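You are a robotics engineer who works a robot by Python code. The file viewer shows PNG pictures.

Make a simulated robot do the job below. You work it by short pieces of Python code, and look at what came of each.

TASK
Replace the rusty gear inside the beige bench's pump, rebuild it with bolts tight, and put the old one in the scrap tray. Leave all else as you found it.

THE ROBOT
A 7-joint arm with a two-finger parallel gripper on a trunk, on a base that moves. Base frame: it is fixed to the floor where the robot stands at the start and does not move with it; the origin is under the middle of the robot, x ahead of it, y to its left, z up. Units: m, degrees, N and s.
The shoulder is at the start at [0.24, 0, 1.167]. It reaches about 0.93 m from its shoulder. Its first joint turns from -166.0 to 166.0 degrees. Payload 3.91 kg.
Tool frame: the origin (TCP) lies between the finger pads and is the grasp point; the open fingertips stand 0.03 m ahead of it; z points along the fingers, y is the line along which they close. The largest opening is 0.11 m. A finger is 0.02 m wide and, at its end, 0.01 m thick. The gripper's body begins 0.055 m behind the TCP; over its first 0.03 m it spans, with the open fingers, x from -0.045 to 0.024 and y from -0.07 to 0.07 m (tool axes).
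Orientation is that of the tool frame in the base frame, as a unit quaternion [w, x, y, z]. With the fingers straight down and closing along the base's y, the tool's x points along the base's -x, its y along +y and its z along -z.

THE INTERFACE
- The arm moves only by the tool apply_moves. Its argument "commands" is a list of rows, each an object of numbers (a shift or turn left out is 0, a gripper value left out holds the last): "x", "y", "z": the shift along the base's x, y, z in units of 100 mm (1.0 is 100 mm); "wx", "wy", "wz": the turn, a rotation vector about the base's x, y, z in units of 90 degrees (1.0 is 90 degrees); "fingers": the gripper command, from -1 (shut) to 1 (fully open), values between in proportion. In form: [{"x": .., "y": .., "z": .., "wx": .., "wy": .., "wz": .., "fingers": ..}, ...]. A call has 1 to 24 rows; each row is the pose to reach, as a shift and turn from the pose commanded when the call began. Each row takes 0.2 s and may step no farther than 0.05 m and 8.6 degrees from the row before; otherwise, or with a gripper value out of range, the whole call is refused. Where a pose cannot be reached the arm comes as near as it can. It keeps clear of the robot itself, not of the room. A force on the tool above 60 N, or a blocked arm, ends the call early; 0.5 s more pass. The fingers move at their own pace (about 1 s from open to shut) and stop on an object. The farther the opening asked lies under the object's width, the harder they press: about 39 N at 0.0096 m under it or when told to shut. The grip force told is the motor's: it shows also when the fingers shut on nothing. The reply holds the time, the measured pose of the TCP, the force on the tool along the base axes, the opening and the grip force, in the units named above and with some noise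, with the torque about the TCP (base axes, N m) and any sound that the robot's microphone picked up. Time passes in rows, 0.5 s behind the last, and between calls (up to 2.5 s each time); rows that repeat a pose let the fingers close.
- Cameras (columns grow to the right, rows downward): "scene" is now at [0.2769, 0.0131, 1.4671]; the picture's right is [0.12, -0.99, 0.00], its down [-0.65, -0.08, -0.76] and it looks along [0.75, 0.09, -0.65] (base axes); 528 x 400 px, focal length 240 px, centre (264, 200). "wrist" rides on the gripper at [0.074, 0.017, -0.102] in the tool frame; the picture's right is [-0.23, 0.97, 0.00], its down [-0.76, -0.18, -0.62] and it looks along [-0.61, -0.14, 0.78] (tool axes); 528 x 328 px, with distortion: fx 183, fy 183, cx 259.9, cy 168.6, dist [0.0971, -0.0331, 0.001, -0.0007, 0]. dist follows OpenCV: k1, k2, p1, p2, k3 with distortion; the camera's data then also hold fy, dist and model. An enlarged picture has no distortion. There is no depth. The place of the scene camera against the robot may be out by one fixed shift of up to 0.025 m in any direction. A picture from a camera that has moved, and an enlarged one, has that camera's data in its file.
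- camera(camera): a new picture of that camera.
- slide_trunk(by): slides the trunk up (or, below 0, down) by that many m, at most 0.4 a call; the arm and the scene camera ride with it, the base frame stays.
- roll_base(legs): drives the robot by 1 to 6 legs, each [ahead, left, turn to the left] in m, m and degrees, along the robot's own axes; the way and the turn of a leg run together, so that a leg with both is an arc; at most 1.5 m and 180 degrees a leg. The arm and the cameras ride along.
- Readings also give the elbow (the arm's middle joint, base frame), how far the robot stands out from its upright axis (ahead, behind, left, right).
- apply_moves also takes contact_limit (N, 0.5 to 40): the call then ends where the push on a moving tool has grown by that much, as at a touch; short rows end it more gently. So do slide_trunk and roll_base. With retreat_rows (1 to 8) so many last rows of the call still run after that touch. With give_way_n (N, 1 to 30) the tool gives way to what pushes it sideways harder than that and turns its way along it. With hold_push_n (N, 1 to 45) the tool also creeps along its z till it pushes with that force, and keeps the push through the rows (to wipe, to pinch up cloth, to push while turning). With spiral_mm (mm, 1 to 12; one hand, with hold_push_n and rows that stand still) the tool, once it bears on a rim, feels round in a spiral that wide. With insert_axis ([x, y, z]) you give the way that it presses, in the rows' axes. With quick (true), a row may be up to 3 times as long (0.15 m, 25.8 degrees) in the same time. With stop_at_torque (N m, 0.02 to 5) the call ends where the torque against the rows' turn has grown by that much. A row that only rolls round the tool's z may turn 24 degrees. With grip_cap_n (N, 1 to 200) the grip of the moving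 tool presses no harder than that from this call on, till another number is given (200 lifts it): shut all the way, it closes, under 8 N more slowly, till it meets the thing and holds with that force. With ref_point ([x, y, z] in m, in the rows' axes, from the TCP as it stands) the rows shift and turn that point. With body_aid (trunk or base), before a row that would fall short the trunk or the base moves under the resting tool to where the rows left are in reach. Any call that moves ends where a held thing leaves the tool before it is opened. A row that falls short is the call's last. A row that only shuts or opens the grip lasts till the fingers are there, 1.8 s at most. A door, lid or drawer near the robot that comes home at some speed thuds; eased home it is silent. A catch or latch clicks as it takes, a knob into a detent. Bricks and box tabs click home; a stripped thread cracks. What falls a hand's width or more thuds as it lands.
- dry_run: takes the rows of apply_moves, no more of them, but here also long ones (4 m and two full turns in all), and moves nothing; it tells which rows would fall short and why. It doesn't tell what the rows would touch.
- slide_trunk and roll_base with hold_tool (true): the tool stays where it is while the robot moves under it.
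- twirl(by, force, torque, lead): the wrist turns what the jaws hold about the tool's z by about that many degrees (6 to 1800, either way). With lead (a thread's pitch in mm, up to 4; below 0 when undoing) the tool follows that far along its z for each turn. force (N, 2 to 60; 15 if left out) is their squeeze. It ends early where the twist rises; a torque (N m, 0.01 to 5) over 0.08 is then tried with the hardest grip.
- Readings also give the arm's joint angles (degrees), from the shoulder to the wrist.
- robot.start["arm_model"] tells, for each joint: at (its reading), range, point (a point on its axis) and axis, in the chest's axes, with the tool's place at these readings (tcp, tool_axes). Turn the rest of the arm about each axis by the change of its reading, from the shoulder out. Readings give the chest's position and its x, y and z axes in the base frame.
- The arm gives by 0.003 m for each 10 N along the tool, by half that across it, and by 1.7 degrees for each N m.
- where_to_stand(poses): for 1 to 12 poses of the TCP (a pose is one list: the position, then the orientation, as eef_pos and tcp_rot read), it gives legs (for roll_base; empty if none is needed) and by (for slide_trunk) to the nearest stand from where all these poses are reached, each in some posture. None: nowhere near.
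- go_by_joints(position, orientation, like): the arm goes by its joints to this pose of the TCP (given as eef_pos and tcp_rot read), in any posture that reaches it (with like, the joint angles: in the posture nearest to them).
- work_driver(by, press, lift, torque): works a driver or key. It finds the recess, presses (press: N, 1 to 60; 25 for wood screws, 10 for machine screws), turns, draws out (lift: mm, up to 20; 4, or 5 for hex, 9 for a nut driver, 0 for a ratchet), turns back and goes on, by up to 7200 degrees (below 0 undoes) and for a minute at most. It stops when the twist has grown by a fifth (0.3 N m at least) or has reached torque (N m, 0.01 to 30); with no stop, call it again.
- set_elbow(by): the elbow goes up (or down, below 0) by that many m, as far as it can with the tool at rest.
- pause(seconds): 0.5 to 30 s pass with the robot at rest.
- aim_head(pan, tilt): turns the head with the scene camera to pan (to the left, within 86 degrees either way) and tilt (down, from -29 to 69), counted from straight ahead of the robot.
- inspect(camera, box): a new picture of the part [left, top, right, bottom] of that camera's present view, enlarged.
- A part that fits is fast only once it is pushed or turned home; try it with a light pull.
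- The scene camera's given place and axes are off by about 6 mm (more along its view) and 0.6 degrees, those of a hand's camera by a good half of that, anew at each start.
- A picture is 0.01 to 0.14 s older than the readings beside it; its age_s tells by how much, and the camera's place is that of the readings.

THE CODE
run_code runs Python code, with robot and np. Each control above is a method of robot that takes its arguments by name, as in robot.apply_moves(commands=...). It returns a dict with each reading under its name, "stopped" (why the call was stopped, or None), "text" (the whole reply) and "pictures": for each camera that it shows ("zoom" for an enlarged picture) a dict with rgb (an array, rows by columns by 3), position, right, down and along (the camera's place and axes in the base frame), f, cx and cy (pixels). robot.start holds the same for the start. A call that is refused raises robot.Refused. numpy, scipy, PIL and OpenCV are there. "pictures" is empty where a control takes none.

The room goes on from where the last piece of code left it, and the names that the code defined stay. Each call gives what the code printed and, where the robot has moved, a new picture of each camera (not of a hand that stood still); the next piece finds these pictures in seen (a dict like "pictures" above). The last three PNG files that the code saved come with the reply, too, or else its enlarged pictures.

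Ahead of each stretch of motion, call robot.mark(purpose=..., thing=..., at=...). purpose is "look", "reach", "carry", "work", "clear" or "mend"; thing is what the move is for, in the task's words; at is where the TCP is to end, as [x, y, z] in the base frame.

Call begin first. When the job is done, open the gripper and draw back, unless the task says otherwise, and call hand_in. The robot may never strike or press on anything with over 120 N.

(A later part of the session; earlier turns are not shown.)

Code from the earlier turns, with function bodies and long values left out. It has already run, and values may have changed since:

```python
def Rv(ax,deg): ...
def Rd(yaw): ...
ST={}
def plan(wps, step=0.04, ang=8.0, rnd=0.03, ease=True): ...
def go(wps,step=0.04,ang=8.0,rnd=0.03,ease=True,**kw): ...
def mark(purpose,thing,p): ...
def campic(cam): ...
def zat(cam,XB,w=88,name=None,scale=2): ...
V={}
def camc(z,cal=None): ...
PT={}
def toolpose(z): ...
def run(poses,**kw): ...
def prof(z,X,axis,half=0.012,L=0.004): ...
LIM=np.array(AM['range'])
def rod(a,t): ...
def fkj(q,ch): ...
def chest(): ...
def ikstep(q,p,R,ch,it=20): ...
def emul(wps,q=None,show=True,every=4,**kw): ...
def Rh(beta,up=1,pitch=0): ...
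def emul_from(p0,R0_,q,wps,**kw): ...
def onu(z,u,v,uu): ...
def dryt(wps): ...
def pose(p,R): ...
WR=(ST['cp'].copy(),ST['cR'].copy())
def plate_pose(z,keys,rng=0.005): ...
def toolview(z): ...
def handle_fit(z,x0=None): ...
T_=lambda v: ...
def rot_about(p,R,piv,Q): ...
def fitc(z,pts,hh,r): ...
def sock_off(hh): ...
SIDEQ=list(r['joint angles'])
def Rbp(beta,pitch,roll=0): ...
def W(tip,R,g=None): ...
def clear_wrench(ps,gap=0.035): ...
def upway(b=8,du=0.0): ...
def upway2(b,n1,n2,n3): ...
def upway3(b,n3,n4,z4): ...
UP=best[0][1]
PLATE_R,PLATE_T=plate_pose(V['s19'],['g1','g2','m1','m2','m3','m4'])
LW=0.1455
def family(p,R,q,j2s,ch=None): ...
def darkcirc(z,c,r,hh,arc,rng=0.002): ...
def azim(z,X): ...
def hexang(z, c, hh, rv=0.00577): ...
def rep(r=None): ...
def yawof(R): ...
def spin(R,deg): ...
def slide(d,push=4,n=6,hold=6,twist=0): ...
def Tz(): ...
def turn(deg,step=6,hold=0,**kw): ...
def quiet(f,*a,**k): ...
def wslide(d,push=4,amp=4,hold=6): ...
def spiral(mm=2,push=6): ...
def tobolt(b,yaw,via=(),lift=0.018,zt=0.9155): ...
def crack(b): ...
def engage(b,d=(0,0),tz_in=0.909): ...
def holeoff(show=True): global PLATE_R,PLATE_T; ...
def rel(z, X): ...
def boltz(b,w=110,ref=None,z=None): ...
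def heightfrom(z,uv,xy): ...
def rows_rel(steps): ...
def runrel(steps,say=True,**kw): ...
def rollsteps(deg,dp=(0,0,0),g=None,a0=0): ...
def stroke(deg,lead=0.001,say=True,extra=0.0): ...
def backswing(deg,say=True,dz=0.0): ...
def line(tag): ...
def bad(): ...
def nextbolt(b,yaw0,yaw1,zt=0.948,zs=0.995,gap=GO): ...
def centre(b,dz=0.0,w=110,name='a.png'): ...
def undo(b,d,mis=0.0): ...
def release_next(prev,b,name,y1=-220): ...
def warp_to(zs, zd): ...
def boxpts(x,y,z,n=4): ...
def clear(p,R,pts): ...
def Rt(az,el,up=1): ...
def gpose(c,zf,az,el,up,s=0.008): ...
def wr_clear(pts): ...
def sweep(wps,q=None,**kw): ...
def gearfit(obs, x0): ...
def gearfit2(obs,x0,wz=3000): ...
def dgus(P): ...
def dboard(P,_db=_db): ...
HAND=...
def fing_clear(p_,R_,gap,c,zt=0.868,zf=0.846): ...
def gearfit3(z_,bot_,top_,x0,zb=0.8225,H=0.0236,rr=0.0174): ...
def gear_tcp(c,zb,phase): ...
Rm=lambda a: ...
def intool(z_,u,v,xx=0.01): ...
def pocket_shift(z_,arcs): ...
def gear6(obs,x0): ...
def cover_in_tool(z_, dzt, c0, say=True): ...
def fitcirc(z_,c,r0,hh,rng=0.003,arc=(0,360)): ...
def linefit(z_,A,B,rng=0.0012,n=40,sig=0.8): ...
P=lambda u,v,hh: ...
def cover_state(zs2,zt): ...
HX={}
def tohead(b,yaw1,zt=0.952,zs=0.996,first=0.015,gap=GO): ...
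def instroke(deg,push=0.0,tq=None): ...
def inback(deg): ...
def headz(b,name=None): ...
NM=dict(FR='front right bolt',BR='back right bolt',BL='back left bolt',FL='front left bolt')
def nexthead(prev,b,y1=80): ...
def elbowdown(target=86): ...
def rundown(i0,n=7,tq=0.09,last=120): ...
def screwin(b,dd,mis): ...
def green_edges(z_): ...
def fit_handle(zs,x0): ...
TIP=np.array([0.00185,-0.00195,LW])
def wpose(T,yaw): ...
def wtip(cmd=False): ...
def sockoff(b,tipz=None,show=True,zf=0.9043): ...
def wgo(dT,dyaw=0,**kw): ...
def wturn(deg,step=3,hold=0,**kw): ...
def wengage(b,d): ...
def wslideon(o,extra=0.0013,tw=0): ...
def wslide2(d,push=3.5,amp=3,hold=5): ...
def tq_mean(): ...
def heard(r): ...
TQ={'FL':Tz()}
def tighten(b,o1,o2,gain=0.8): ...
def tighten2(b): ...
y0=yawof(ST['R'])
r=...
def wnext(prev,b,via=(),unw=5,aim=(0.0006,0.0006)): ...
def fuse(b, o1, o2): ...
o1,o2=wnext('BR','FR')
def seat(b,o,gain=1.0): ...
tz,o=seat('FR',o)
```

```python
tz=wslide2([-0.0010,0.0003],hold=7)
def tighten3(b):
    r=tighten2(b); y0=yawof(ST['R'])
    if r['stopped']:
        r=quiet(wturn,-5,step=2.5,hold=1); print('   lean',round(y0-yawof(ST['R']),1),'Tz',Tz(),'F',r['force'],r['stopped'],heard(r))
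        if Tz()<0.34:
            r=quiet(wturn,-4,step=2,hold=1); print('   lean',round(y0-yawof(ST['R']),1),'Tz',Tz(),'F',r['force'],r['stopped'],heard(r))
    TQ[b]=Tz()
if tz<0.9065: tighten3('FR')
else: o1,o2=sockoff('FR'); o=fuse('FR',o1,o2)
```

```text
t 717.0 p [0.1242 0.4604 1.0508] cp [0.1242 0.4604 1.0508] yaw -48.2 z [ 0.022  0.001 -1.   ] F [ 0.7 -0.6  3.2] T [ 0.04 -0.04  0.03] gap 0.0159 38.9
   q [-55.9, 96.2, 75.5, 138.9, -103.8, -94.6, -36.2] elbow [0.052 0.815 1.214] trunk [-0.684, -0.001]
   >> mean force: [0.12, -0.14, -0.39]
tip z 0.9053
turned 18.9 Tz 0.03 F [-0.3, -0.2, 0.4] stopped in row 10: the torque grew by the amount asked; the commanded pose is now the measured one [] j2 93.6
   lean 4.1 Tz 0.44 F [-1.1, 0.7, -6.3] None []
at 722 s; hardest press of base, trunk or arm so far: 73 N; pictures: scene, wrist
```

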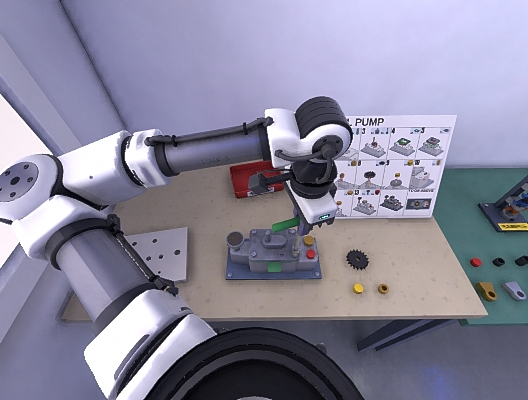

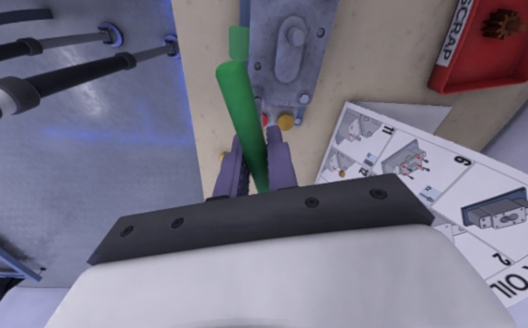

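```python
o1,o2=wnext('FR','BL',via=[(0.165,0.472),(0.188,0.51)],aim=(0.0008,0.0003)); o=fuse('BL',o1,o2)
if ST['r']['joint angles'][1]<106 and np.linalg.norm(o)<0.003:
    tz,o=seat('BL',o)
    if tz<0.9065: tighten3('BL')
```

```text
lifted: tip [0.1234 0.4611 0.9177] F [-0.6, 0.3, -1.9] Tz -0.02 None
shaft clearance 0.021
   track err mm [-0.1  0.2  0.5] deg [ 0.28  0.   -0.17]
t 725.1 p [0.1839 0.5603 1.061 ] cp [0.184  0.5601 1.0607] yaw -40.2 z [ 0.018  0.007 -1.   ] F [-0.6  0.2 -1.1] T [-0.02  0.01 -0.03] gap 0.0159 38.9
   q [-69.4, 97.4, 76.5, 129.5, -103.2, -95.4, -21.5] elbow [-0.022  0.856  1.223] trunk [-0.684, -0.001]
BL socket-bolt mm: scene [-0.84  1.29] 15 0.03 wrist [-0.77  0.64] 12 1 model [0.67 1.2 ] tip z 0.9155
   fused mm [-1.04  0.96]
tip z 0.9118 726.7
BL socket-bolt mm: scene [ 1.03 -0.15] 14 0.02 wrist [ 0.38 -0.98] 11 5 model [ 0.92 -0.27] tip z 0.9118
   fused mm [ 0.13 -0.57]
after nudge 0.9115 729.6
BL socket-bolt mm: scene [1.16 0.05] 14 0.02 wrist [ 0.57 -0.84] 10 4 model [1.28 0.01] tip z 0.9115
   fused mm [ 0.28 -0.39]
at 730 s; hardest press of base, trunk or arm so far: 73 N; pictures: scene, wrist, a.png, b.png
```

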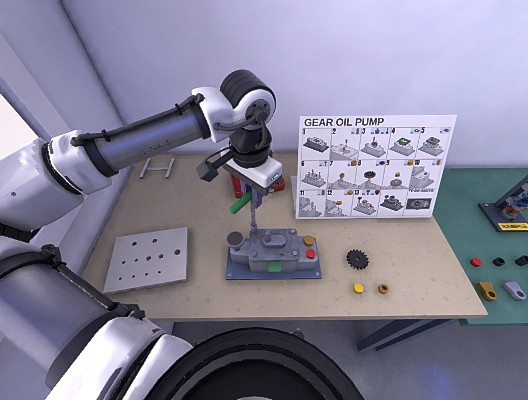

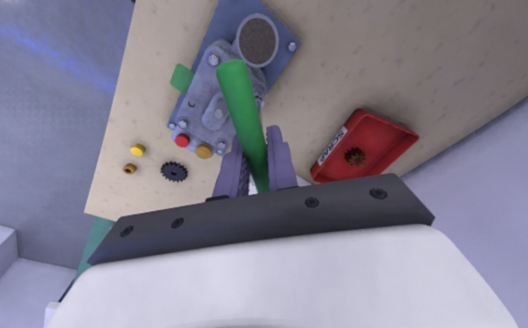

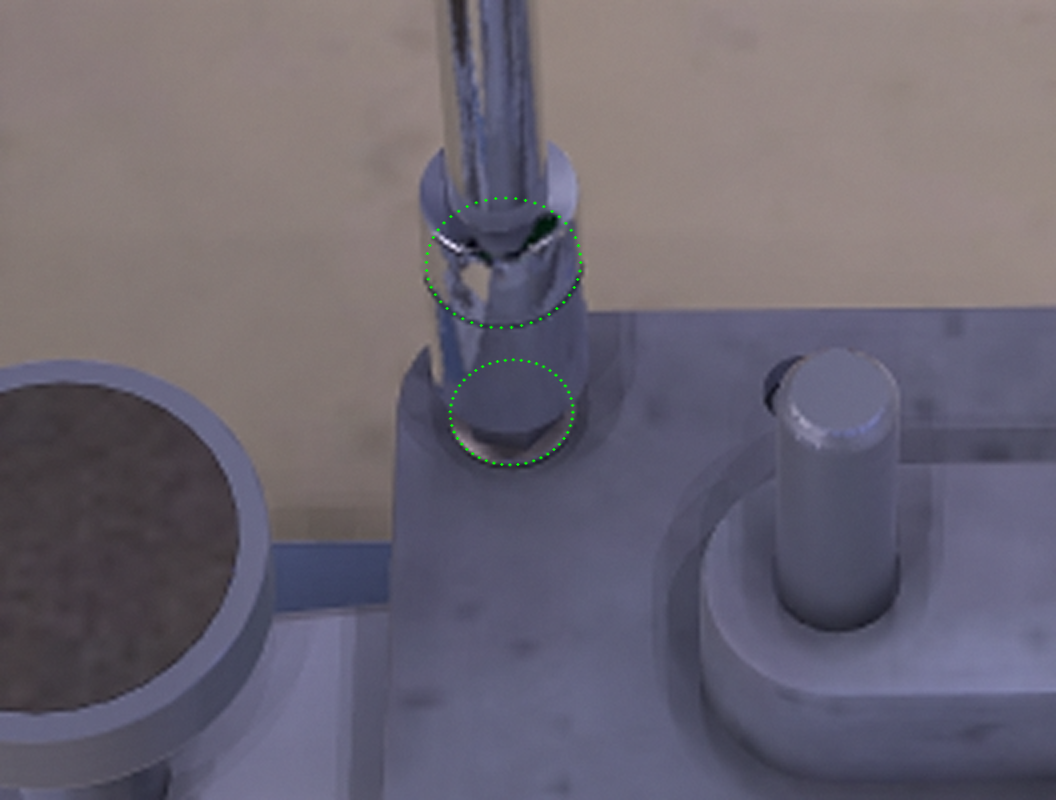

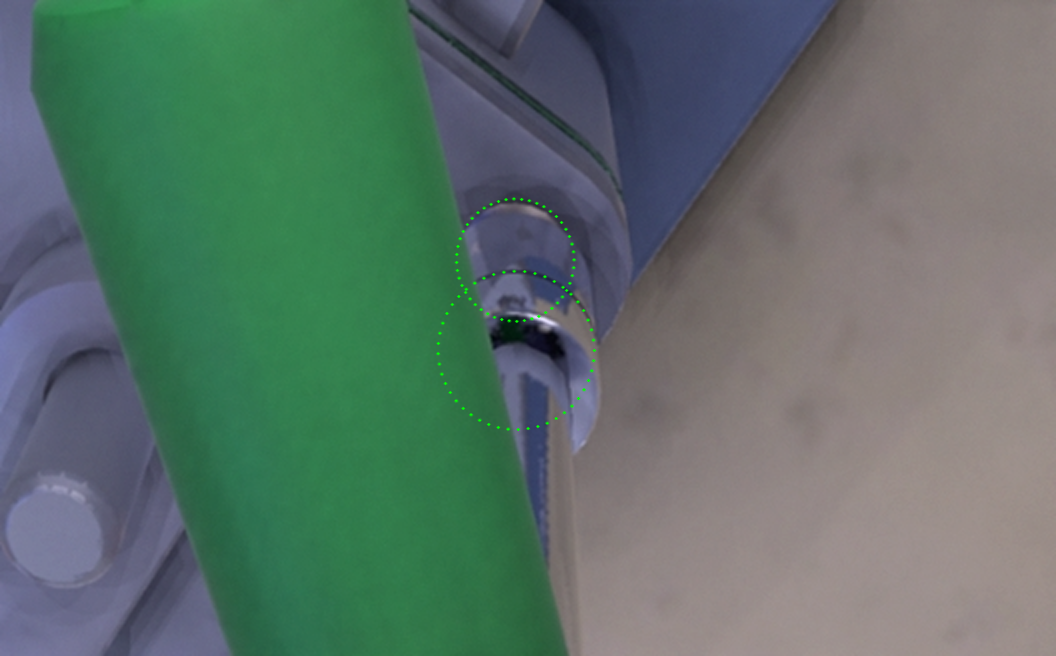

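```python
tz=wslide2([-0.0007,0.0006],hold=7)
if tz<0.9065: tighten3('BL')
else: o1,o2=sockoff('BL'); o=fuse('BL',o1,o2)
```

```text
t 732.7 p [0.1848 0.5593 1.058 ] cp [0.1848 0.5593 1.058 ] yaw -40.1 z [ 0.021  0.004 -1.   ] F [-0.6  0.4  0. ] T [-0.03 -0.01 -0.03] gap 0.0159 39.4
   q [-69.1, 96.0, 76.5, 129.5, -102.1, -96.2, -21.7] elbow [-0.018  0.859  1.212] trunk [-0.683, -0.001]
   >> mean force: [0.06, -0.23, 1.9]
tip z 0.9125
BL socket-bolt mm: scene [0.42 0.5 ] 13 0.03 wrist [ 0.37 -0.12] 11 4 model [ 1.87 -0.17] tip z 0.9125
   fused mm [0.12 0.16]
at 733 s; hardest press of base, trunk or arm so far: 73 N; pictures: scene, wrist, a.png, b.png
```

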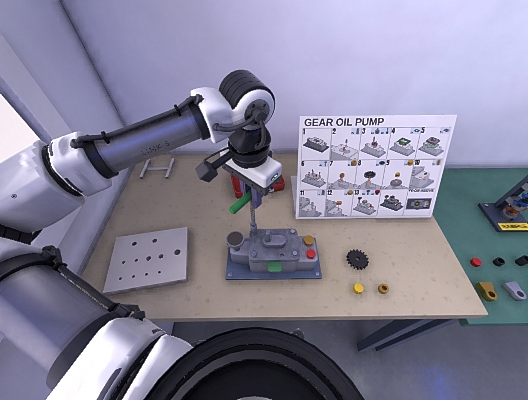

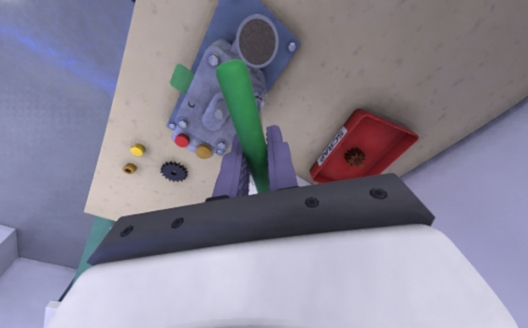

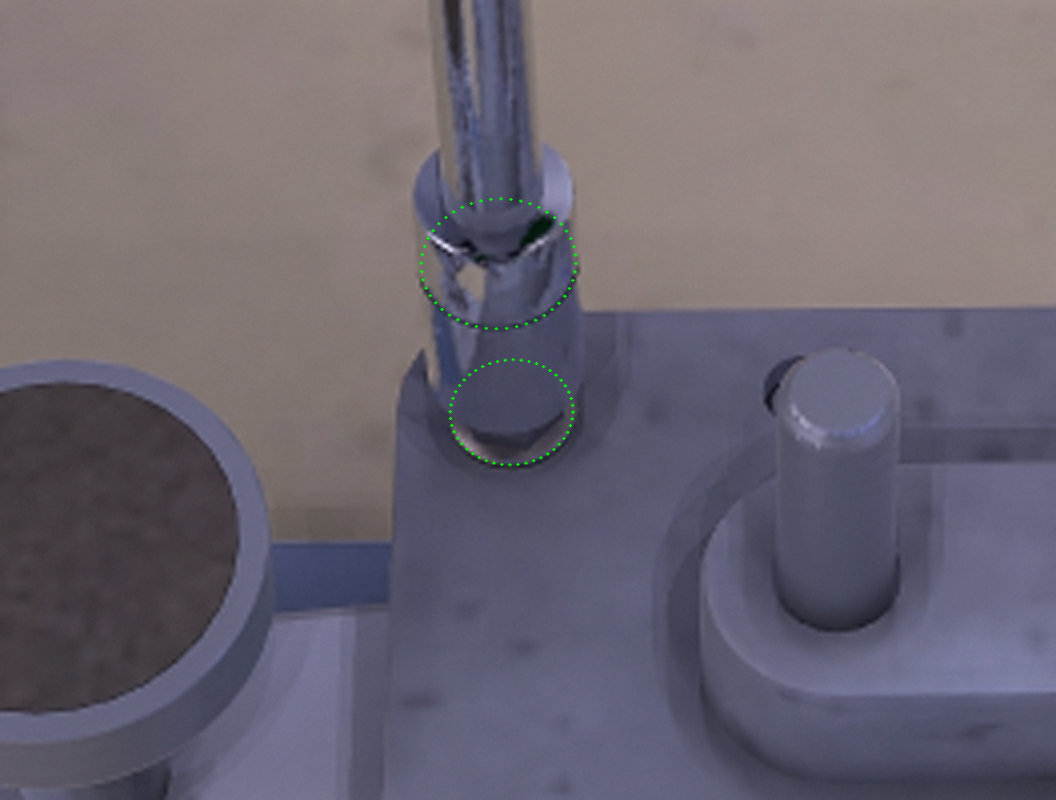

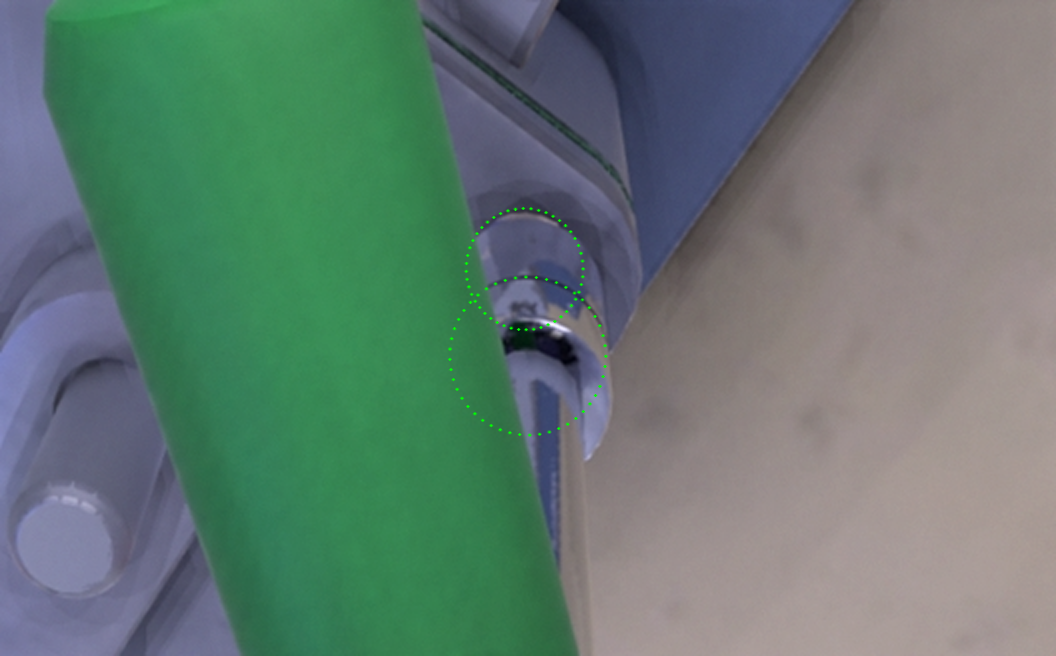

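```python
tz=wslide2([-0.0009,-0.0001],push=4.5,amp=3.5,hold=6)
if tz<0.9065: tighten3('BL')
else: o1,o2=sockoff('BL'); o=fuse('BL',o1,o2)
```

```text
t 735.5 p [0.1842 0.5595 1.0501] cp [0.1842 0.5595 1.0501] yaw -40.1 z [ 0.019  0.001 -1.   ] F [0.7 0.4 5.8] T [ 0.02 -0.05  0.02] gap 0.0159 38.6
   q [-69.0, 94.8, 77.2, 129.9, -100.9, -96.3, -22.0] elbow [-0.015  0.858  1.206] trunk [-0.683, -0.001]
   >> mean force: [0.55, -0.82, 0.08]
tip z 0.9046
turned 24.7 Tz 0.02 F [0.4, -0.7, 0.2] stopped in row 13: the torque grew by the amount asked; the commanded pose is now the measured one [] j2 92.4
   lean 4.1 Tz 0.44 F [-3.8, -1.3, -8.2] None []
at 742 s; hardest press of base, trunk or arm so far: 73 N; pictures: scene, wrist
```

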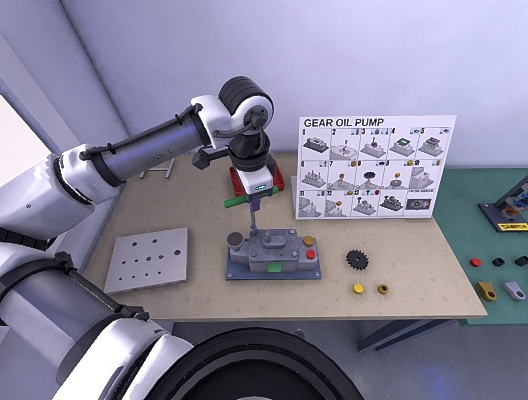

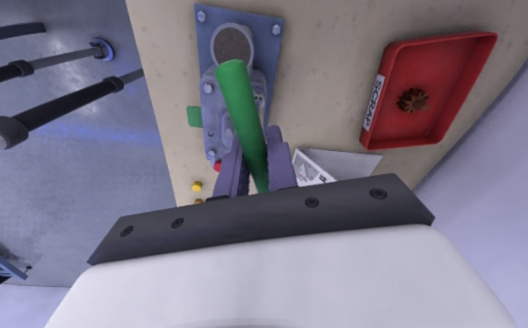

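```python
zs=zat('scene',[0.165,0.79,0.84],70,name='a.png'); V['plate_now']=zs
hb=fitcirc(zs,[0.1665,0.7735],0.0084,0.8402,0.002); print('big hole (scene)',hb,PLATE_T)
print([ (u_[0].round(3),np.round(u_[1][:,2],2)) for u_ in UP[::3]])
Th=np.r_[PLATE_T,0.8435]
wps=[wpose([0.184,0.56,0.935],-66),wpose([0.205,0.62,0.935],-70),wpose([0.18,0.74,0.90],-80),wpose([*PLATE_T,0.87],-83),wpose(Th,-83)]
o=emul(wps,step=0.03,rnd=0.01,every=5); qh=o[-1][0]
def emul_rows(rows,q):
    out=[]
    for p_,R_,*_ in rows:
        q,e,pts=ikstep(q,p_,R_,chest()); out.append((q,e,pts))
    return out
rev=[(np.array([0.1655,0.7723,z_]),Rd(-83),None) for z_ in (0.97,0.99,1.01)]+[(a,b,None) for a,b,_ in UP[::-1]]
o2=emul_rows(rev,qh)
for i in range(0,len(o2),3): print(i,o2[i][0].round(),round(o2[i][1],4),'elbow',o2[i][2][3].round(2),'wrist',o2[i][2][5].round(2))
print(o2[-1][0].round(),o2[-1][1],SIDEQ)
```

```text
big hole (scene) (array([0.1631, 0.7715, 0.8402]), np.float64(0.008450669589984871), 2.353507762583159e-05) [0.1655 0.7724]
[(array([0.138, 0.769, 0.899]), array([0.99, 0.14, 0.  ])), (array([0.134, 0.765, 0.892]), array([ 0.95,  0.22, -0.21])), (array([0.131, 0.763, 0.887]), array([ 0.87,  0.25, -0.42])), (array([0.13 , 0.762, 0.884]), array([ 0.76,  0.22, -0.62])), (array([0.125, 0.761, 0.89 ]), array([ 0.6 ,  0.17, -0.78])), (array([0.119, 0.762, 0.935]), array([ 0.45,  0.11, -0.88])), (array([0.119, 0.771, 1.023]), array([ 0.37,  0.05, -0.93])), (array([0.131, 0.773, 1.034]), array([ 0.25,  0.04, -0.97])), (array([0.143, 0.774, 1.038]), array([ 0.15,  0.01, -0.99])), (array([0.154, 0.773, 1.033]), array([ 0.08,  0.02, -1.  ])), (array([0.165, 0.772, 1.027]), array([-0., -0., -1.]))]
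0 [ -69.   93.   74.  129. -102.  -99.    5.] 0.0 elbow [-0.01  0.86  1.2 ] wrist [0.18 0.56 1.27]
5 [ -83.   89.   74.  123.  -97. -103.   35.] 0.0 elbow [-0.1   0.89  1.17] wrist [0.19 0.69 1.27]
10 [ -95.   81.   82.  121.  -87. -101.   58.] 0.0 elbow [-0.17  0.89  1.12] wrist [0.16 0.77 1.19]
0 [ -95.   81.   84.  121.  -85. -100.   58.] 0.0 elbow [-0.17  0.89  1.12] wrist [0.17 0.77 1.17]
3 [ -93.   85.   77.  120.  -92. -104.   57.] 0.0 elbow [-0.16  0.9   1.15] wrist [0.17 0.77 1.23]
6 [ -97.   84.   76.  124.  -90. -102.   80.] 0.0 elbow [-0.19  0.9   1.14] wrist [0.14 0.77 1.24]
9 [-101.   82.   74.  128.  -89. -100.  103.] 0.0 elbow [-0.21  0.89  1.13] wrist [0.11 0.77 1.24]
12 [-106.   79.   74.  134.  -85.  -96.  126.] 0.0 elbow [-0.24  0.89  1.12] wrist [0.08 0.77 1.23]
15 [-113.   76.   76.  139.  -79.  -90.  150.] 0.0 elbow [-0.28  0.87  1.09] wrist [0.04 0.76 1.21]
18 [-120.   67.   95.  143.  -56.  -83.  146.] 0.0 elbow [-0.31  0.84  1.03] wrist [0.03 0.74 1.12]
21 [-129.   61.  109.  144.  -37.  -70.  147.] 0.0 elbow [-0.35  0.8   0.99] wrist [0.   0.73 1.05]
24 [-140.   58.  120.  144.  -24.  -54.  149.] 0.0 elbow [-0.38  0.75  0.97] wrist [-0.03  0.72  1.01]
27 [-150.   55.  129.  143.  -13.  -37.  151.] 0.0 elbow [-0.41  0.7   0.95] wrist [-0.05  0.71  0.97]
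30 [-156.   54.  134.  138.   -8.  -18.  152.] 0.0 elbow [-0.42  0.67  0.94] wrist [-0.06  0.72  0.94]
33 [-157.   53.  135.  132.   -7.    2.  153.] 0.0 elbow [-0.42  0.66  0.93] wrist [-0.06  0.74  0.9 ]
[-157.   53.  135.  132.   -7.    2.  153.] 4.189321844902581e-06 [-115.1, 88.4, 144.5, 131.4, 83.6, -54.8, 39.2]
at 742 s; hardest press of base, trunk or arm so far: 73 N; pictures: a.png
```

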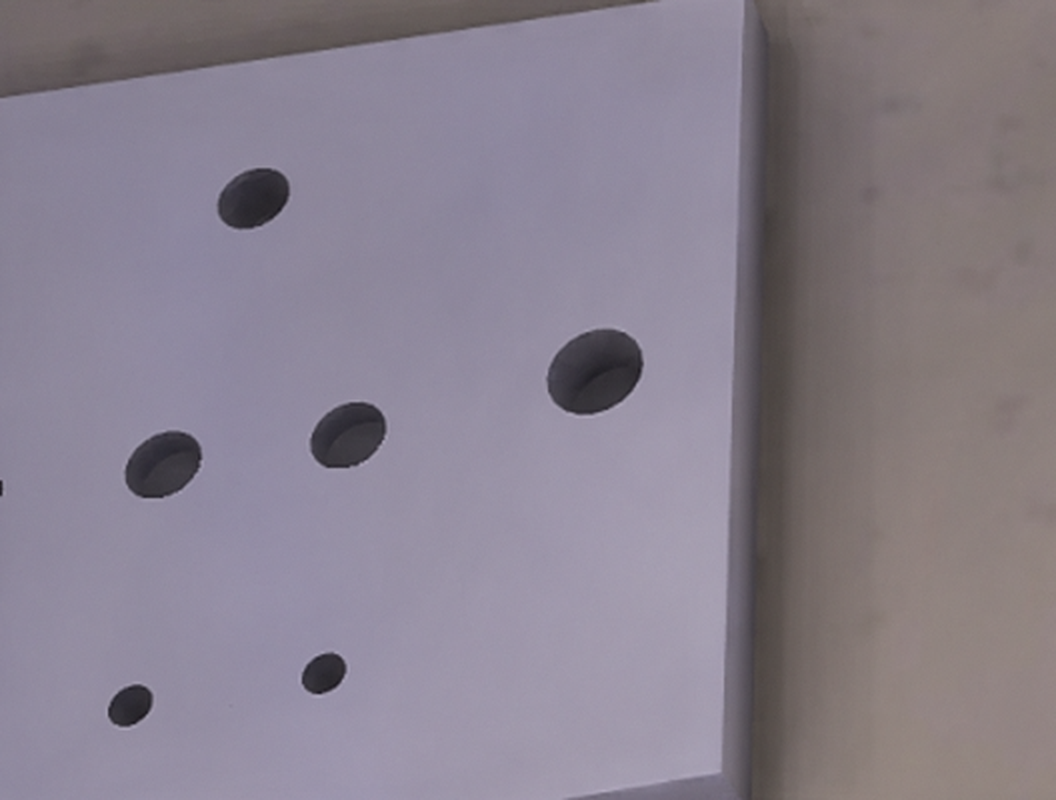

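```python
o3=emul_rows([(a,b,None) for a,b,_ in UP],SIDEQ)
for i in range(0,len(o3),3): print(i,o3[i][0].round(),round(o3[i][1],4),'elbow',o3[i][2][3].round(2),'wrist',o3[i][2][5].round(2))
for j2 in (90,96,102,106):
    qs=quiet(family,UP[-1][0],UP[-1][1],qh,np.linspace(85,j2,4))[-1]
    o2=emul_rows([(a,b,None) for a,b,_ in UP[::-1]],qs)
    print(j2,qs.round(),'->',o2[-1][0].round(),'err %.4f'%max(x[1] for x in o2),'elbow',o2[-1][2][3].round(2),'min|j6|',min(abs(x[0][5]) for x in o2).round(),'max j7',max(x[0][6] for x in o2).round(),'max j2',max(x[0][1] for x in o2).round())
```

```text
0 [-115.   88.  145.  132.   79.  -53.   42.] 0.0 elbow [-0.31  0.87  1.13] wrist [-0.06  0.74  0.9 ]
3 [-113.   93.  144.  138.   57.  -52.   55.] 0.0 elbow [-0.3   0.88  1.16] wrist [-0.06  0.72  0.94]
6 [-107.  101.  142.  143.   35.  -53.   60.] 0.0 elbow [-0.26  0.89  1.21] wrist [-0.05  0.71  0.97]
9 [-99. 111. 139. 144.  15. -48.  60.] 0.0 elbow [-0.21  0.88  1.28] wrist [-0.03  0.72  1.01]
12 [-92. 123. 137. 144.  -5. -37.  62.] 0.0 elbow [-0.16  0.85  1.35] wrist [0.   0.73 1.05]
15 [-104.  124.  118.  143.  -54.  -32.  107.] 0.0 elbow [-0.22  0.84  1.36] wrist [0.03 0.74 1.12]
18 [-116.  124.   95.  139.  -98.  -42.  149.] 0.0 elbow [-0.28  0.82  1.37] wrist [0.04 0.76 1.21]
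21 [-111.  124.   94.  134. -106.  -52.  130.] 0.0 elbow [-0.25  0.83  1.37] wrist [0.08 0.77 1.23]
24 [-105.  124.   95.  128. -112.  -58.  111.] 0.0 elbow [-0.22  0.83  1.37] wrist [0.11 0.77 1.24]
27 [ -99.  124.   97.  124. -113.  -62.   88.] 0.0 elbow [-0.19  0.84  1.37] wrist [0.14 0.77 1.24]
30 [ -94.  124.  101.  120. -116.  -65.   66.] 0.0 elbow [-0.16  0.84  1.37] wrist [0.17 0.77 1.23]
90 [-95.  90.  81. 120. -95. -98.  57.] -> [-157.   53.  135.  132.   -2.    2.  148.] err 0.0000 elbow [-0.42  0.66  0.93] min|j6| 2.0 max j7 149.0 max j2 90.0
96 [-95.  96.  84. 120. -98. -92.  58.] -> [-157.   53.  135.  132.    3.    2.  143.] err 0.0000 elbow [-0.42  0.66  0.93] min|j6| 2.0 max j7 149.0 max j2 96.0
102 [ -96.  102.   87.  120. -102.  -86.   59.] -> [-158.   52.  135.  132.    8.    2.  138.] err 0.0000 elbow [-0.42  0.66  0.93] min|j6| 2.0 max j7 148.0 max j2 102.0
106 [ -96.  106.   90.  120. -104.  -82.   60.] -> [-158.   52.  135.  132.   12.    2.  134.] err 0.0000 elbow [-0.42  0.66  0.93] min|j6| 2.0 max j7 148.0 max j2 106.0
at 742 s; hardest press of base, trunk or arm so far: 73 N; pictures: none, as the robot has not moved
```

```python
PLATE_T=np.array([0.1622,0.7706]); Hc=np.r_[PLATE_T,0.9705]
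def sidepose(az=7,ahead=0.0225,z_=0.903):
    R_=Rh(az); return np.r_[PLATE_T,z_]-R_[:,2]*ahead,R_
def handclear(ps):
    out=[]
    hd=np.array([-0.122,0.993,0])
    for p_,R_,*_ in ps:
        X=p_+HANDO[:,:3]@R_.T; rr=HANDO[:,3]
        t=np.clip((X-Hc)@hd,-0.06,0.06); d1=np.linalg.norm(X-Hc-t[:,None]*hd,axis=1)-0.008
        d2=np.linalg.norm(X-np.c_[np.tile(Hc[:2],(len(X),1)),np.clip(X[:,2],0.82,0.97)],axis=1)-0.005
        tab=np.where(X[:,0]>-0.03,X[:,2]-np.where(X[:,0]>0.04,0.8402,0.8225),1)
        st=np.hypot(np.maximum(np.linalg.norm(X[:,:2]-[0.152,0.605],axis=1)-0.025,0),np.maximum(X[:,2]-0.931,0))
        out.append((np.minimum(np.minimum(d1,d2),np.minimum(tab,st))-rr).min())
    return np.array(out)
g_=0.045
HANDO=np.vstack([boxpts((-0.01,0.01),(g_/2,g_/2+0.014),(-0.055,0.03),n=3),boxpts((-0.01,0.01),(-g_/2-0.014,-g_/2),(-0.055,0.03),n=3),HAND[128:]])
def planfrom(p0,R0_,wps,**kw):
    s=(ST['cp'],ST['cR']); ST['cp'],ST['cR']=np.array(p0,float),R0_
    try: return plan(wps,**kw)
    finally: ST['cp'],ST['cR']=s
P0=np.r_[PLATE_T,1.016]; R00=Rd(-83)
def mkpath(x):
    wps=[]
    for k in range(3):
        n_,u_,z_,az,pit,rol=x[6*k:6*k+6]; wps.append((np.array([n_,u_,z_]),Rbp(az,pit,rol),None))
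    ps_,Rs_=sidepose(); wps+=[(ps_-Rs_[:,2]*0.02,Rs_,None),(ps_,Rs_,None)]; return wps
def cost(x,q0,say=False):
    ps=planfrom(P0,R00,mkpath(x),step=0.04,ang=8,rnd=0.02); q=np.array(q0,float); Q=[]; E=0
    for p_,R_,_ in ps:
        q,e,pts=ikstep(q,p_,R_,chest(),it=6); Q.append(q); E=max(E,e)
    Q=np.array(Q); hc=handclear(ps[1:]); m=np.minimum(Q-LIM[:,0],LIM[:,1]-Q).min()
    c=len(ps)*0.5+max(0,-122-Q[:,0].min())*2+max(0,Q[:,1].max()-102)*2+max(0,72-Q[:,1].min())*2+max(0,0.014-hc.min())*3000+E*3000+max(0,5-m)*3+max(0,np.abs(np.diff(Q,axis=0)).max()-20)+max(0,25-np.abs(Q[:,5]).min())
    if say: print('rows',len(ps),'clear',hc.min().round(3),'margin',m.round(1),'err',round(E,4)); [print('  ',q_.round()) for q_ in Q[::3]]; print('  ',Q[-1].round())
    return c
qs=quiet(family,P0,R00,qh,np.linspace(85,95,3))[-1]
x0=np.array([0.13,0.79,1.03,30,65,-50, 0.11,0.79,0.98,35,40,-20, 0.11,0.77,0.92,20,15,0],float); sg=np.array([0.02,0.02,0.02,12,8,15]*3)
import time; t0=time.time(); rng_=np.random.default_rng(0); best=(cost(x0,qs),x0); s_=1.0; n_=0
while time.time()-t0<50:
    x=best[1]+sg*s_*rng_.standard_normal(18)*(rng_.random(18)<0.4); c=cost(x,qs); n_+=1
    if c<best[0]: best=(c,x)
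    s_=max(0.25,1.5*(1-(time.time()-t0)/50))
print(n_,best[0],best[1].reshape(3,6).round(3)); cost(best[1],qs,True)
```

```text
433 138.4482821133782 [[  0.275   0.844   1.055  53.176  73.027 -22.113]
 [  0.08    0.868   0.944   4.612  54.469 -59.393]
 [  0.098   0.818   0.897   7.676   7.603  -4.311]]
rows 21 clear 0.016 margin 5.4 err 0.0
   [-94.  96.  85. 118. -95. -92.  62.]
   [-86.  99.  85. 106. -83. -87.  84.]
   [-111.   88.   88.  125.  -75.  -72.   94.]
   [-135.   77.   97.  134.  -72.  -56.  118.]
   [-145.   71.  108.  139.  -53.  -41.  132.]
   [-151.   67.  120.  137.  -40.  -19.  149.]
   [-154.   63.  131.  132.  -28.    3.  162.]
   [-155.   54.  134.  132.  -22.    2.  167.]
at 742 s; hardest press of base, trunk or arm so far: 73 N; pictures: none, as the robot has not moved
```

```python
def handclear(ps,hyaw=-83):
    out=[]; hd=np.array([np.cos(np.radians(hyaw)),np.sin(np.radians(hyaw)),0])
    for p_,R_,*_ in ps:
        X=p_+HANDO[:,:3]@R_.T; rr=HANDO[:,3]
        t=np.clip((X-Hc)@hd,-0.06,0.06); d1=np.linalg.norm(X-Hc-t[:,None]*hd,axis=1)-0.008
        d2=np.linalg.norm(X-np.c_[np.tile(Hc[:2],(len(X),1)),np.clip(X[:,2],0.82,0.97)],axis=1)-0.005
        tab=np.where(X[:,0]>-0.03,X[:,2]-np.where(X[:,0]>0.04,0.8402,0.8225),1)
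        st=np.hypot(np.maximum(np.linalg.norm(X[:,:2]-[0.152,0.605],axis=1)-0.025,0),np.maximum(X[:,2]-0.931,0))
        out.append((np.minimum(np.minimum(d1,d2),np.minimum(tab,st))-rr).min())
    return np.array(out)
print(np.round(Rbp(0,90,0),2),yawof(Rbp(0,90,0)),yawof(Rbp(0,90,-90)),yawof(Rbp(0,90,90)))
for az in (0,-10,-20,-30,-40):
  for sgn in (1,-1):
    R00=Rbp(az,90,90*sgn); hy=yawof(R00)
    q=np.array(qh,float)
    for y_ in np.linspace(-83,hy,20): q,e,_=ikstep(q,P0,Rd(y_),chest())
    q=quiet(family,P0,R00,q,np.linspace(q[1],95,3))[-1]; qs=q.copy()
    ps_,Rs_=sidepose(az); hd=Rs_[:,2]; c=np.r_[PLATE_T,0]
    wps=[(c-hd*0.03+[0,0,1.025],Rbp(az,78,75*sgn)),(c-hd*0.06+[0,0,0.98],Rbp(az,55,45*sgn)),(c-hd*0.062+[0,0,0.93],Rbp(az,28,18*sgn)),(ps_-hd*0.025,Rs_),(ps_,Rs_)]
    ps=planfrom(P0,R00,wps,step=0.04,ang=8,rnd=0.02); o2=emul_rows(ps,qs); Q=np.array([x[0] for x in o2])
    print(az,sgn,'yaw %.0f'%hy,qs.round(),'->',Q[-1].round(),'elbow',o2[-1][2][3].round(2),'err %.4f'%max(x[1] for x in o2),'j1min',Q[:,0].min().round(),'j2',Q[:,1].min().round(),Q[:,1].max().round(),'clear',handclear(ps,hy).min().round(3),len(ps))
```

```text
[[ 1.  0.  0.]
 [ 0. -1.  0.]
 [ 0.  0. -1.]] -180.0 -90.00000000000001 90.00000000000001
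0 1 yaw 90 [ -96.   95.   85.  121.  -97.  -92. -116.] -> [-163.   45.  130.  129. -110.  -20. -104.] elbow [-0.4   0.63  0.9 ] err 0.0000 j1min -164.0 j2 45.0 94.0 clear 0.005 18
0 -1 yaw -90 [-96.  95.  85. 121. -97. -92.  64.] -> [-145.   63.  131.  129.  -35.   10.  171.] elbow [-0.41  0.74  0.99] err 0.0000 j1min -149.0 j2 63.0 94.0 clear 0.005 18
-10 1 yaw 80 [ -96.   95.   85.  121.  -97.  -92. -106.] -> [-164.   39.  123.  124. -111.  -39. -103.] elbow [-0.37  0.62  0.88] err 0.0000 j1min -164.0 j2 39.0 94.0 clear 0.005 18
-10 -1 yaw -100 [-96.  95.  85. 121. -97. -92.  74.] -> [-130.   78.  131.  124.  -45.   25.  172.] elbow [-0.38  0.82  1.07] err 0.0000 j1min -144.0 j2 65.0 102.0 clear 0.005 18
-20 1 yaw 70 [-96.  95.  85. 121. -97. -92. -96.] -> [-158.   35.  114.  118. -114.  -53. -103.] elbow [-0.34  0.64  0.87] err 0.0000 j1min -159.0 j2 35.0 94.0 clear 0.005 18
-20 -1 yaw -110 [-96.  95.  85. 121. -97. -92.  84.] -> [-164.   23.  118.  122.  -97.  -66.  172.] elbow [-0.29  0.6   0.83] err 1.3039 j1min -164.0 j2 23.0 94.0 clear 0.005 18
-30 1 yaw 60 [-96.  95.  85. 121. -97. -92. -86.] -> [-147.   37.  105.  112. -121.  -62. -100.] elbow [-0.33  0.68  0.88] err 0.0000 j1min -148.0 j2 37.0 94.0 clear 0.005 18
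-30 -1 yaw -120 [-96.  95.  85. 121. -97. -92.  94.] -> [-164.    7.  104.  113.  -95.  -90.  172.] elbow [-0.2   0.58  0.81] err 1.3368 j1min -164.0 j2 -0.0 94.0 clear 0.005 18
-40 1 yaw 50 [-96.  95.  85. 121. -97. -92. -76.] -> [-136.   41.   99.  105. -129.  -69.  -96.] elbow [-0.32  0.72  0.9 ] err 0.0000 j1min -136.0 j2 41.0 94.0 clear 0.005 18
-40 -1 yaw -130 [-96.  95.  85. 121. -97. -92. 104.] -> [ -10.    9.  -63.  105.  -90. -114.  172.] elbow [-0.11  0.58  0.82] err 1.3428 j1min -124.0 j2 6.0 94.0 clear 0.005 18
at 742 s; hardest press of base, trunk or arm so far: 73 N; pictures: none, as the robot has not moved
```

```python
gp,Rw_=WR; pp=np.array([0.138,0.769,0.925])
q=np.array(qh,float)
for p_,R_,_ in planfrom(P0,Rd(-83),[(gp+[0,0,0.1],Rw_),(gp,Rw_)]): q,e,pts=ikstep(q,p_,R_,chest())
for j2 in (75,85,95):
    q1=quiet(family,gp,Rw_,q,np.linspace(q[1],j2,4))[-1]
    ps=planfrom(gp,Rw_,[(gp+[-0.005,-0.02,0.09],Rw_),(pp+[0.10,0,0.10],Rh(18)),(pp,Rh(7))]); o2=emul_rows(ps,q1)
    print(q1.round(),'->',o2[-1][0].round(),o2[-1][2][3].round(2))
# reverse swing from the side posture
ps_,Rs_=sidepose(7); q2,e,_=ikstep(SIDEQ,ps_,Rs_,chest())
ps=planfrom(ps_,Rs_,[(ps_+[0,0,0.035],Rs_),(ps_+[0.10,0,0.12],Rh(18)),(gp+[-0.005,-0.02,0.09],Rw_),(gp,Rw_)]); o2=emul_rows(ps,q2)
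for x in o2[::3]+o2[-1:]: print('  ',x[0].round(),round(x[1],4),x[2][3].round(2))
# straight in joint space
def jpath(qa,qb,n=24):
    out=[]
    for t_ in np.linspace(0,1,n):
        P_,R_,pts,J=fkj(np.array(qa)*(1-t_)+np.array(qb)*t_,chest()); out.append((P_,R_,pts))
    return out
qa=quiet(family,P0,Rd(-83),qh,np.linspace(85,90,3))[-1]; qb,e,_=ikstep(SIDEQ,ps_-Rs_[:,2]*0.03,Rs_,chest())
J=jpath(qa,qb); print(qa.round(),qb.round()); print(np.array([j[0] for j in J])[::3].round(3)); print(handclear(J).round(3))
```

```text
[-64.  75.  84.  62. -74. -88.  87.] -> [-133.   77.  135.  135.   82.  -28.   47.] [-0.39  0.8   1.06]
[-64.  85. 101.  62. -91. -78.  86.] -> [-112.   95.  145.  135.   76.  -56.   40.] [-0.29  0.88  1.17]
[ -60.   95.  119.   62. -109.  -67.   88.] -> [-109.   97.  147.  135.   75.  -60.   38.] [-0.27  0.88  1.19]
   [-114.   93.  143.  135.   77.  -53.   41.] 0.0 [-0.31  0.87  1.16]
   [-103.   97.  127.  140.   43.  -62.   57.] 0.0 [-0.23  0.89  1.19]
   [-95.  98. 116. 138.   9. -68.  61.] 0.0 [-0.18  0.89  1.21]
   [-89. 100. 108. 130. -23. -68.  61.] 0.0 [-0.14  0.89  1.23]
   [-83. 100. 102. 116. -53. -69.  65.] 0.0 [-0.1   0.88  1.23]
   [-76.  97.  99.  97. -77. -74.  73.] 0.0 [-0.06  0.87  1.21]
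   [-67.  92.  97.  72. -94. -84.  80.] 0.0 [-0.01  0.85  1.18]
   [-64.  85. 101.  62. -91. -78.  86.] 0.0 [0.01 0.84 1.13]
   [-64.  85. 101.  62. -91. -78.  86.] 0.0 [0.01 0.84 1.13]
[-95.  90.  82. 121. -94. -97.  57.] [-120.   90.  147.  134.   85.  -51.   39.]
[[0.162 0.771 1.016]
 [0.172 0.842 0.974]
 [0.174 0.902 0.953]
 [0.172 0.939 0.947]
 [0.169 0.948 0.946]
 [0.165 0.927 0.943]
 [0.154 0.881 0.934]
 [0.132 0.815 0.917]]
[ 0.019  0.005  0.008  0.002  0.009  0.01  -0.003  0.004 -0.     0.002 -0.004 -0.006 -0.007  0.003 -0.004 -0.002  0.005  0.     0.013  0.016  0.027
  0.015  0.     0.016]
at 742 s; hardest press of base, trunk or arm so far: 73 N; pictures: none, as the robot has not moved
```

```python
R00=Rd(-83); P0=np.r_[PLATE_T,1.016]
def mkpath(x):
    wps=[]
    for k in range(3):
        n_,u_,z_,az,pit,rol=x[6*k:6*k+6]; wps.append((np.array([n_,u_,z_]),Rbp(az,pit,rol),None))
    ps_,Rs_=sidepose(); wps+=[(ps_-Rs_[:,2]*0.02+[0,0,0.005],Rs_,None),(ps_,Rs_,None)]; return wps
def cost(x,q0,say=False):
    ps=planfrom(P0,R00,mkpath(x),step=0.04,ang=8,rnd=0.02); q=np.array(q0,float); Q=[]; E=0
    for p_,R_,_ in ps:
        q,e,pts=ikstep(q,p_,R_,chest(),it=6); Q.append(q); E=max(E,e)
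    Q=np.array(Q); hc=handclear(ps[1:]); m=np.minimum(Q-LIM[:,0],LIM[:,1]-Q).min(); Lp=np.linalg.norm(np.diff([p_[0] for p_ in ps],axis=0),axis=1).sum()
    c=len(ps)*0.5+Lp*20+max(0,-122-Q[:,0].min())*2+max(0,Q[:,1].max()-102)*2+max(0,72-Q[:,1].min())*2+max(0,0.014-hc.min())*3000+E*3000+max(0,4-m)*3+max(0,np.abs(np.diff(Q,axis=0)).max()-20)+max(0,25-np.abs(Q[:,5]).min())
    if say: print('rows',len(ps),'len',Lp.round(2),'clear',hc.min().round(3),'margin',m.round(1),'err',round(E,4)); [print('  ',q_.round()) for q_ in Q[::3]]; print('  ',Q[-1].round())
    return c
qs=quiet(family,P0,R00,qh,np.linspace(85,95,3))[-1]
x0=np.array([0.24,0.83,1.05,30,50,-40, 0.19,0.79,1.04,22,10,-5, 0.115,0.765,1.0,12,0,0],float); print(cost(x0,qs,True))
t0=time.time(); best=(cost(x0,qs),x0); s_=1.0; n_=0
while time.time()-t0<70:
    x=best[1]+sg*s_*rng_.standard_normal(18)*(rng_.random(18)<0.35); c=cost(x,qs); n_+=1
    if c<best[0]: best=(c,x)
    s_=max(0.2,1.2*(1-(time.time()-t0)/70))
print(n_,best[0],best[1].reshape(3,6).round(3)); cost(best[1],qs,True); XS=best[1].copy()
```

```text
rows 19 len 0.33 clear 0.007 margin 0.0 err 0.0286
   [-96.  95.  85. 122. -94. -90.  59.]
   [-98.  96.  84. 126. -76. -81.  69.]
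   [-103.   94.   87.  131.  -56.  -69.   77.]
   [-109.   91.   96.  142.  -27.  -63.   79.]
   [-118.   85.  108.  147.    6.  -53.   85.]
   [-149.   69.  129.  145.   52.  -16.   81.]
   [-159.   51.  134.  132.   68.    4.   78.]
   [-159.   51.  134.  132.   68.    4.   78.]
279.55350402106313
618 76.89274466072114 [[  0.185   0.856   1.033  50.8    52.706 -38.911]
 [  0.228   0.778   1.004  26.922   0.169 -13.241]
 [  0.152   0.724   0.99   -6.196   0.952 -24.316]]
rows 23 len 0.35 clear -0.005 margin 3.8 err 0.0
   [-97.  96.  85. 123. -93. -90.  58.]
   [-102.   98.   87.  129.  -71.  -82.   59.]
   [-104.   98.   95.  137.  -43.  -77.   55.]
   [-102.   95.  108.  143.   -9.  -76.   53.]
   [-100.   92.  122.  141.   25.  -75.   53.]
   [-109.   96.  130.  143.   50.  -55.   38.]
   [-120.   96.  135.  141.   82.  -38.   15.]
   [-122.   87.  143.  134.   83.  -46.   41.]
   [-120.   85.  142.  132.   81.  -46.   42.]
at 742 s; hardest press of base, trunk or arm so far: 73 N; pictures: none, as the robot has not moved
```

```python
def jeval(knots,n=16):
    J=[]
    for a,b in zip(knots[:-1],knots[1:]): J+=jpath(a,b,n)[(1 if J else 0):]
    hc=handclear(J); Pp=np.array([j[0] for j in J]); Lp=np.linalg.norm(np.diff(Pp,axis=0),axis=1).sum()
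    umax=max((j[0]+HANDO[:,:3]@j[1].T)[:,1].max() for j in J)
    return J,hc,Lp,umax
P0=np.r_[PLATE_T,1.025]
qa=quiet(family,P0,Rd(-83),qh,np.linspace(85,90,3))[-1]
ps_,Rs_=sidepose(7); pre=ps_-Rs_[:,2]*0.03
qb=quiet(family,pre,Rs_,SIDEQ,[86,84])[-1]; print(qa.round(),qb.round())
def jcost(qm):
    J,hc,Lp,umax=jeval([qa,qm,qb],12); m=np.minimum(qm-LIM[:,0],LIM[:,1]-qm).min()
    return Lp*10+max(0,0.022-hc[1:-1].min())*1500+max(0,umax-0.95)*300+max(0,3-m)*3+max(0,qm[1]-100)+max(0,-125-qm[0])+max(0,75-qm[1])+np.abs(qm-qa).max()/100+np.abs(qm-qb).max()/100
res_=[]
for seed in range(3):
    qm=quiet(family,np.array([0.105,0.79,0.99-0.02*seed]),Rbp(22,58-10*seed,-35+10*seed),(qa+qb)/2,[90,92])[-1]; best=(jcost(qm),qm); t0=time.time()
    while time.time()-t0<20:
        x=best[1]+rng_.standard_normal(7)*np.array([3,3,4,2,6,5,8])*max(0.15,1.3*(1-(time.time()-t0)/20))*(rng_.random(7)<0.6); c=jcost(x)
        if c<best[0]: best=(c,x)
    J,hc,Lp,umax=jeval([qa,best[1],qb]); print(round(best[0],2),best[1].round(),'clear',hc.min().round(3),'len',Lp.round(3),'umax',umax.round(3)); res_.append(best)
qm=min(res_,key=lambda b:b[0])[1]; J,hc,Lp,umax=jeval([qa,qm,qb])
for j,h_ in list(zip(J,hc))[::3]: print(j[0].round(3),j[1][:,2].round(2),'elbow',j[2][3].round(2),h_.round(3))
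```

```text
[-95.  90.  81. 121. -95. -98.  57.] [-128.   84.  143.  134.   89.  -41.   40.]
23.07 [-125.  100.  120.  141.  -21.  -48.   45.] clear 0.007 len 0.37 umax 0.922
21.55 [-125.  100.  123.  143.   -7.  -59.   66.] clear 0.008 len 0.402 umax 0.946
24.01 [-125.  100.  117.  143.  -10.  -56.  120.] clear 0.005 len 0.353 umax 0.95
[0.162 0.771 1.025] [ 0.  0. -1.] elbow [-0.17  0.9   1.18] 0.025
[0.152 0.827 0.985] [ 0.1   0.24 -0.97] elbow [-0.21  0.9   1.18] 0.018
[0.132 0.873 0.957] [ 0.19  0.43 -0.88] elbow [-0.25  0.89  1.19] 0.021
[0.107 0.902 0.938] [ 0.28  0.56 -0.78] elbow [-0.29  0.88  1.2 ] 0.01
[0.08  0.908 0.924] [ 0.39  0.62 -0.68] elbow [-0.32  0.86  1.21] 0.041
[0.053 0.892 0.913] [ 0.51  0.61 -0.61] elbow [-0.36  0.85  1.21] 0.042
[0.074 0.893 0.919] [ 0.65  0.61 -0.45] elbow [-0.36  0.84  1.19] 0.049
[0.091 0.879 0.923] [ 0.78  0.55 -0.3 ] elbow [-0.37  0.84  1.17] 0.052
[0.104 0.852 0.922] [ 0.88  0.45 -0.17] elbow [-0.37  0.84  1.15] 0.031
[0.11  0.812 0.916] [ 0.95  0.3  -0.06] elbow [-0.38  0.83  1.13] 0.015
[0.11  0.764 0.903] [ 0.99  0.12 -0.  ] elbow [-0.38  0.83  1.11] 0.016
at 742 s; hardest press of base, trunk or arm so far: 73 N; pictures: none, as the robot has not moved
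```

```python
def tipw(n_,z_,az,pit,rol,du=0):
    R_=Rbp(az,pit,rol); return (np.array([n_,PLATE_T[1]+du+(n_-PLATE_T[0])*np.tan(np.radians(az))*0.5,z_])-R_[:,2]*0.03,R_,None)
P0=np.r_[PLATE_T,0.9705]
def trial(segs,j2s,q0,say=True):
    q=np.array(q0,float); p_,R_=P0,Rd(-83); allp=[]; ok=True
    for seg,j2 in zip(segs,j2s):
        if j2: q=quiet(family,p_,R_,q,np.linspace(q[1],j2,8))[-1]; say and print('   elbow up ->',q.round(),fkj(q,chest())[2][3].round(2))
        ps=planfrom(p_,R_,seg,step=0.035,ang=8,rnd=0.015); o2=emul_rows(ps,q); q=o2[-1][0]; p_,R_=ps[-1][:2]; allp+=ps
        Q=np.array([x[0] for x in o2]); say and print(len(ps),'rows ->',q.round(),o2[-1][2][3].round(2),'err %.4f'%max(x[1] for x in o2),'max',Q.max(0).round(),'clear',handclear(ps).min().round(3))
    return q
qa=quiet(family,P0,Rd(-83),qh,np.linspace(85,98,3))[-1]; print(qa.round())
for az in (16,28,40):
    print('az',az)
    s1=[(P0+[0,0,0.05],Rd(-83),0.04),tipw(0.135,0.995,az,76,-62),tipw(0.125,0.93,az,55,-25)]
    s2=[tipw(0.135,0.895,az*0.8,28,-8)]
    s3=[tipw(0.145,0.903,7+az*0.1,4,0),sidepose(7)+(None,)]
    trial([s1,s2,s3],[0,100,100],qa)
```

```text
[-95.  98.  94. 122. -95. -82.  57.]
az 16
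11 rows -> [-122.   91.  102.  147.  -53.  -59.  103.] [-0.34  0.86  1.17] err 0.0309 max [-96. 101. 102. 147. -53. -59. 103.] clear -0.006
   elbow up -> [-120.  100.  104.  149.  -52.  -52.   96.] [-0.33  0.86  1.23]
6 rows -> [-136.   80.  127.  147.    0.  -33.  108.] [-0.41  0.8   1.09] err 0.0668 max [-122.   98.  127.  147.    0.  -33.  108.] clear 0.02
   elbow up -> [-120.  100.  134.  147.   27.  -40.   65.] [-0.33  0.86  1.21]
5 rows -> [-137.   71.  136.  132.   88.  -24.   45.] [-0.4   0.78  1.03] err 0.0000 max [-123.   96.  137.  146.   88.  -24.   66.] clear 0.016
az 28
10 rows -> [-115.   97.  104.  147.  -47.  -64.   79.] [-0.3   0.87  1.21] err 0.0784 max [-96. 101. 104. 147. -47. -64.  79.] clear -0.007
   elbow up -> [-115.  100.  105.  151.  -46.  -62.   77.] [-0.29  0.87  1.23]
6 rows -> [-125.   86.  131.  147.   16.  -51.   84.] [-0.36  0.84  1.13] err 0.1264 max [-116.   99.  131.  147.   16.  -51.   84.] clear 0.018
   elbow up -> [-112.  100.  137.  150.   23.  -58.   61.] [-0.29  0.88  1.21]
6 rows -> [-120.   85.  142.  132.   82.  -45.   42.] [-0.34  0.85  1.11] err 0.0340 max [-114.   98.  143.  147.   82.  -45.   61.] clear 0.016
az 40
10 rows -> [-107.  103.  106.  147.  -45.  -71.   58.] [-0.24  0.88  1.25] err 0.0960 max [-96. 104. 106. 147. -45. -71.  58.] clear -0.007
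   elbow up -> [-107.  100.  105.  152.  -45.  -74.   60.] [-0.25  0.89  1.23]
6 rows -> [-108.   94.  136.  147.   17.  -74.   64.] [-0.26  0.89  1.17] err 0.1515 max [-108.  100.  136.  147.   17.  -74.   64.] clear 0.018
   elbow up -> [-101.  100.  139.  152.   17.  -77.   54.] [-0.22  0.89  1.21]
6 rows -> [-111.   92.  147.  132.   78.  -56.   40.] [-0.29  0.88  1.15] err 0.0695 max [-102.  100.  147.  147.   78.  -55.   54.] clear 0.016
at 742 s; hardest press of base, trunk or arm so far: 73 N; pictures: none, as the robot has not moved
```

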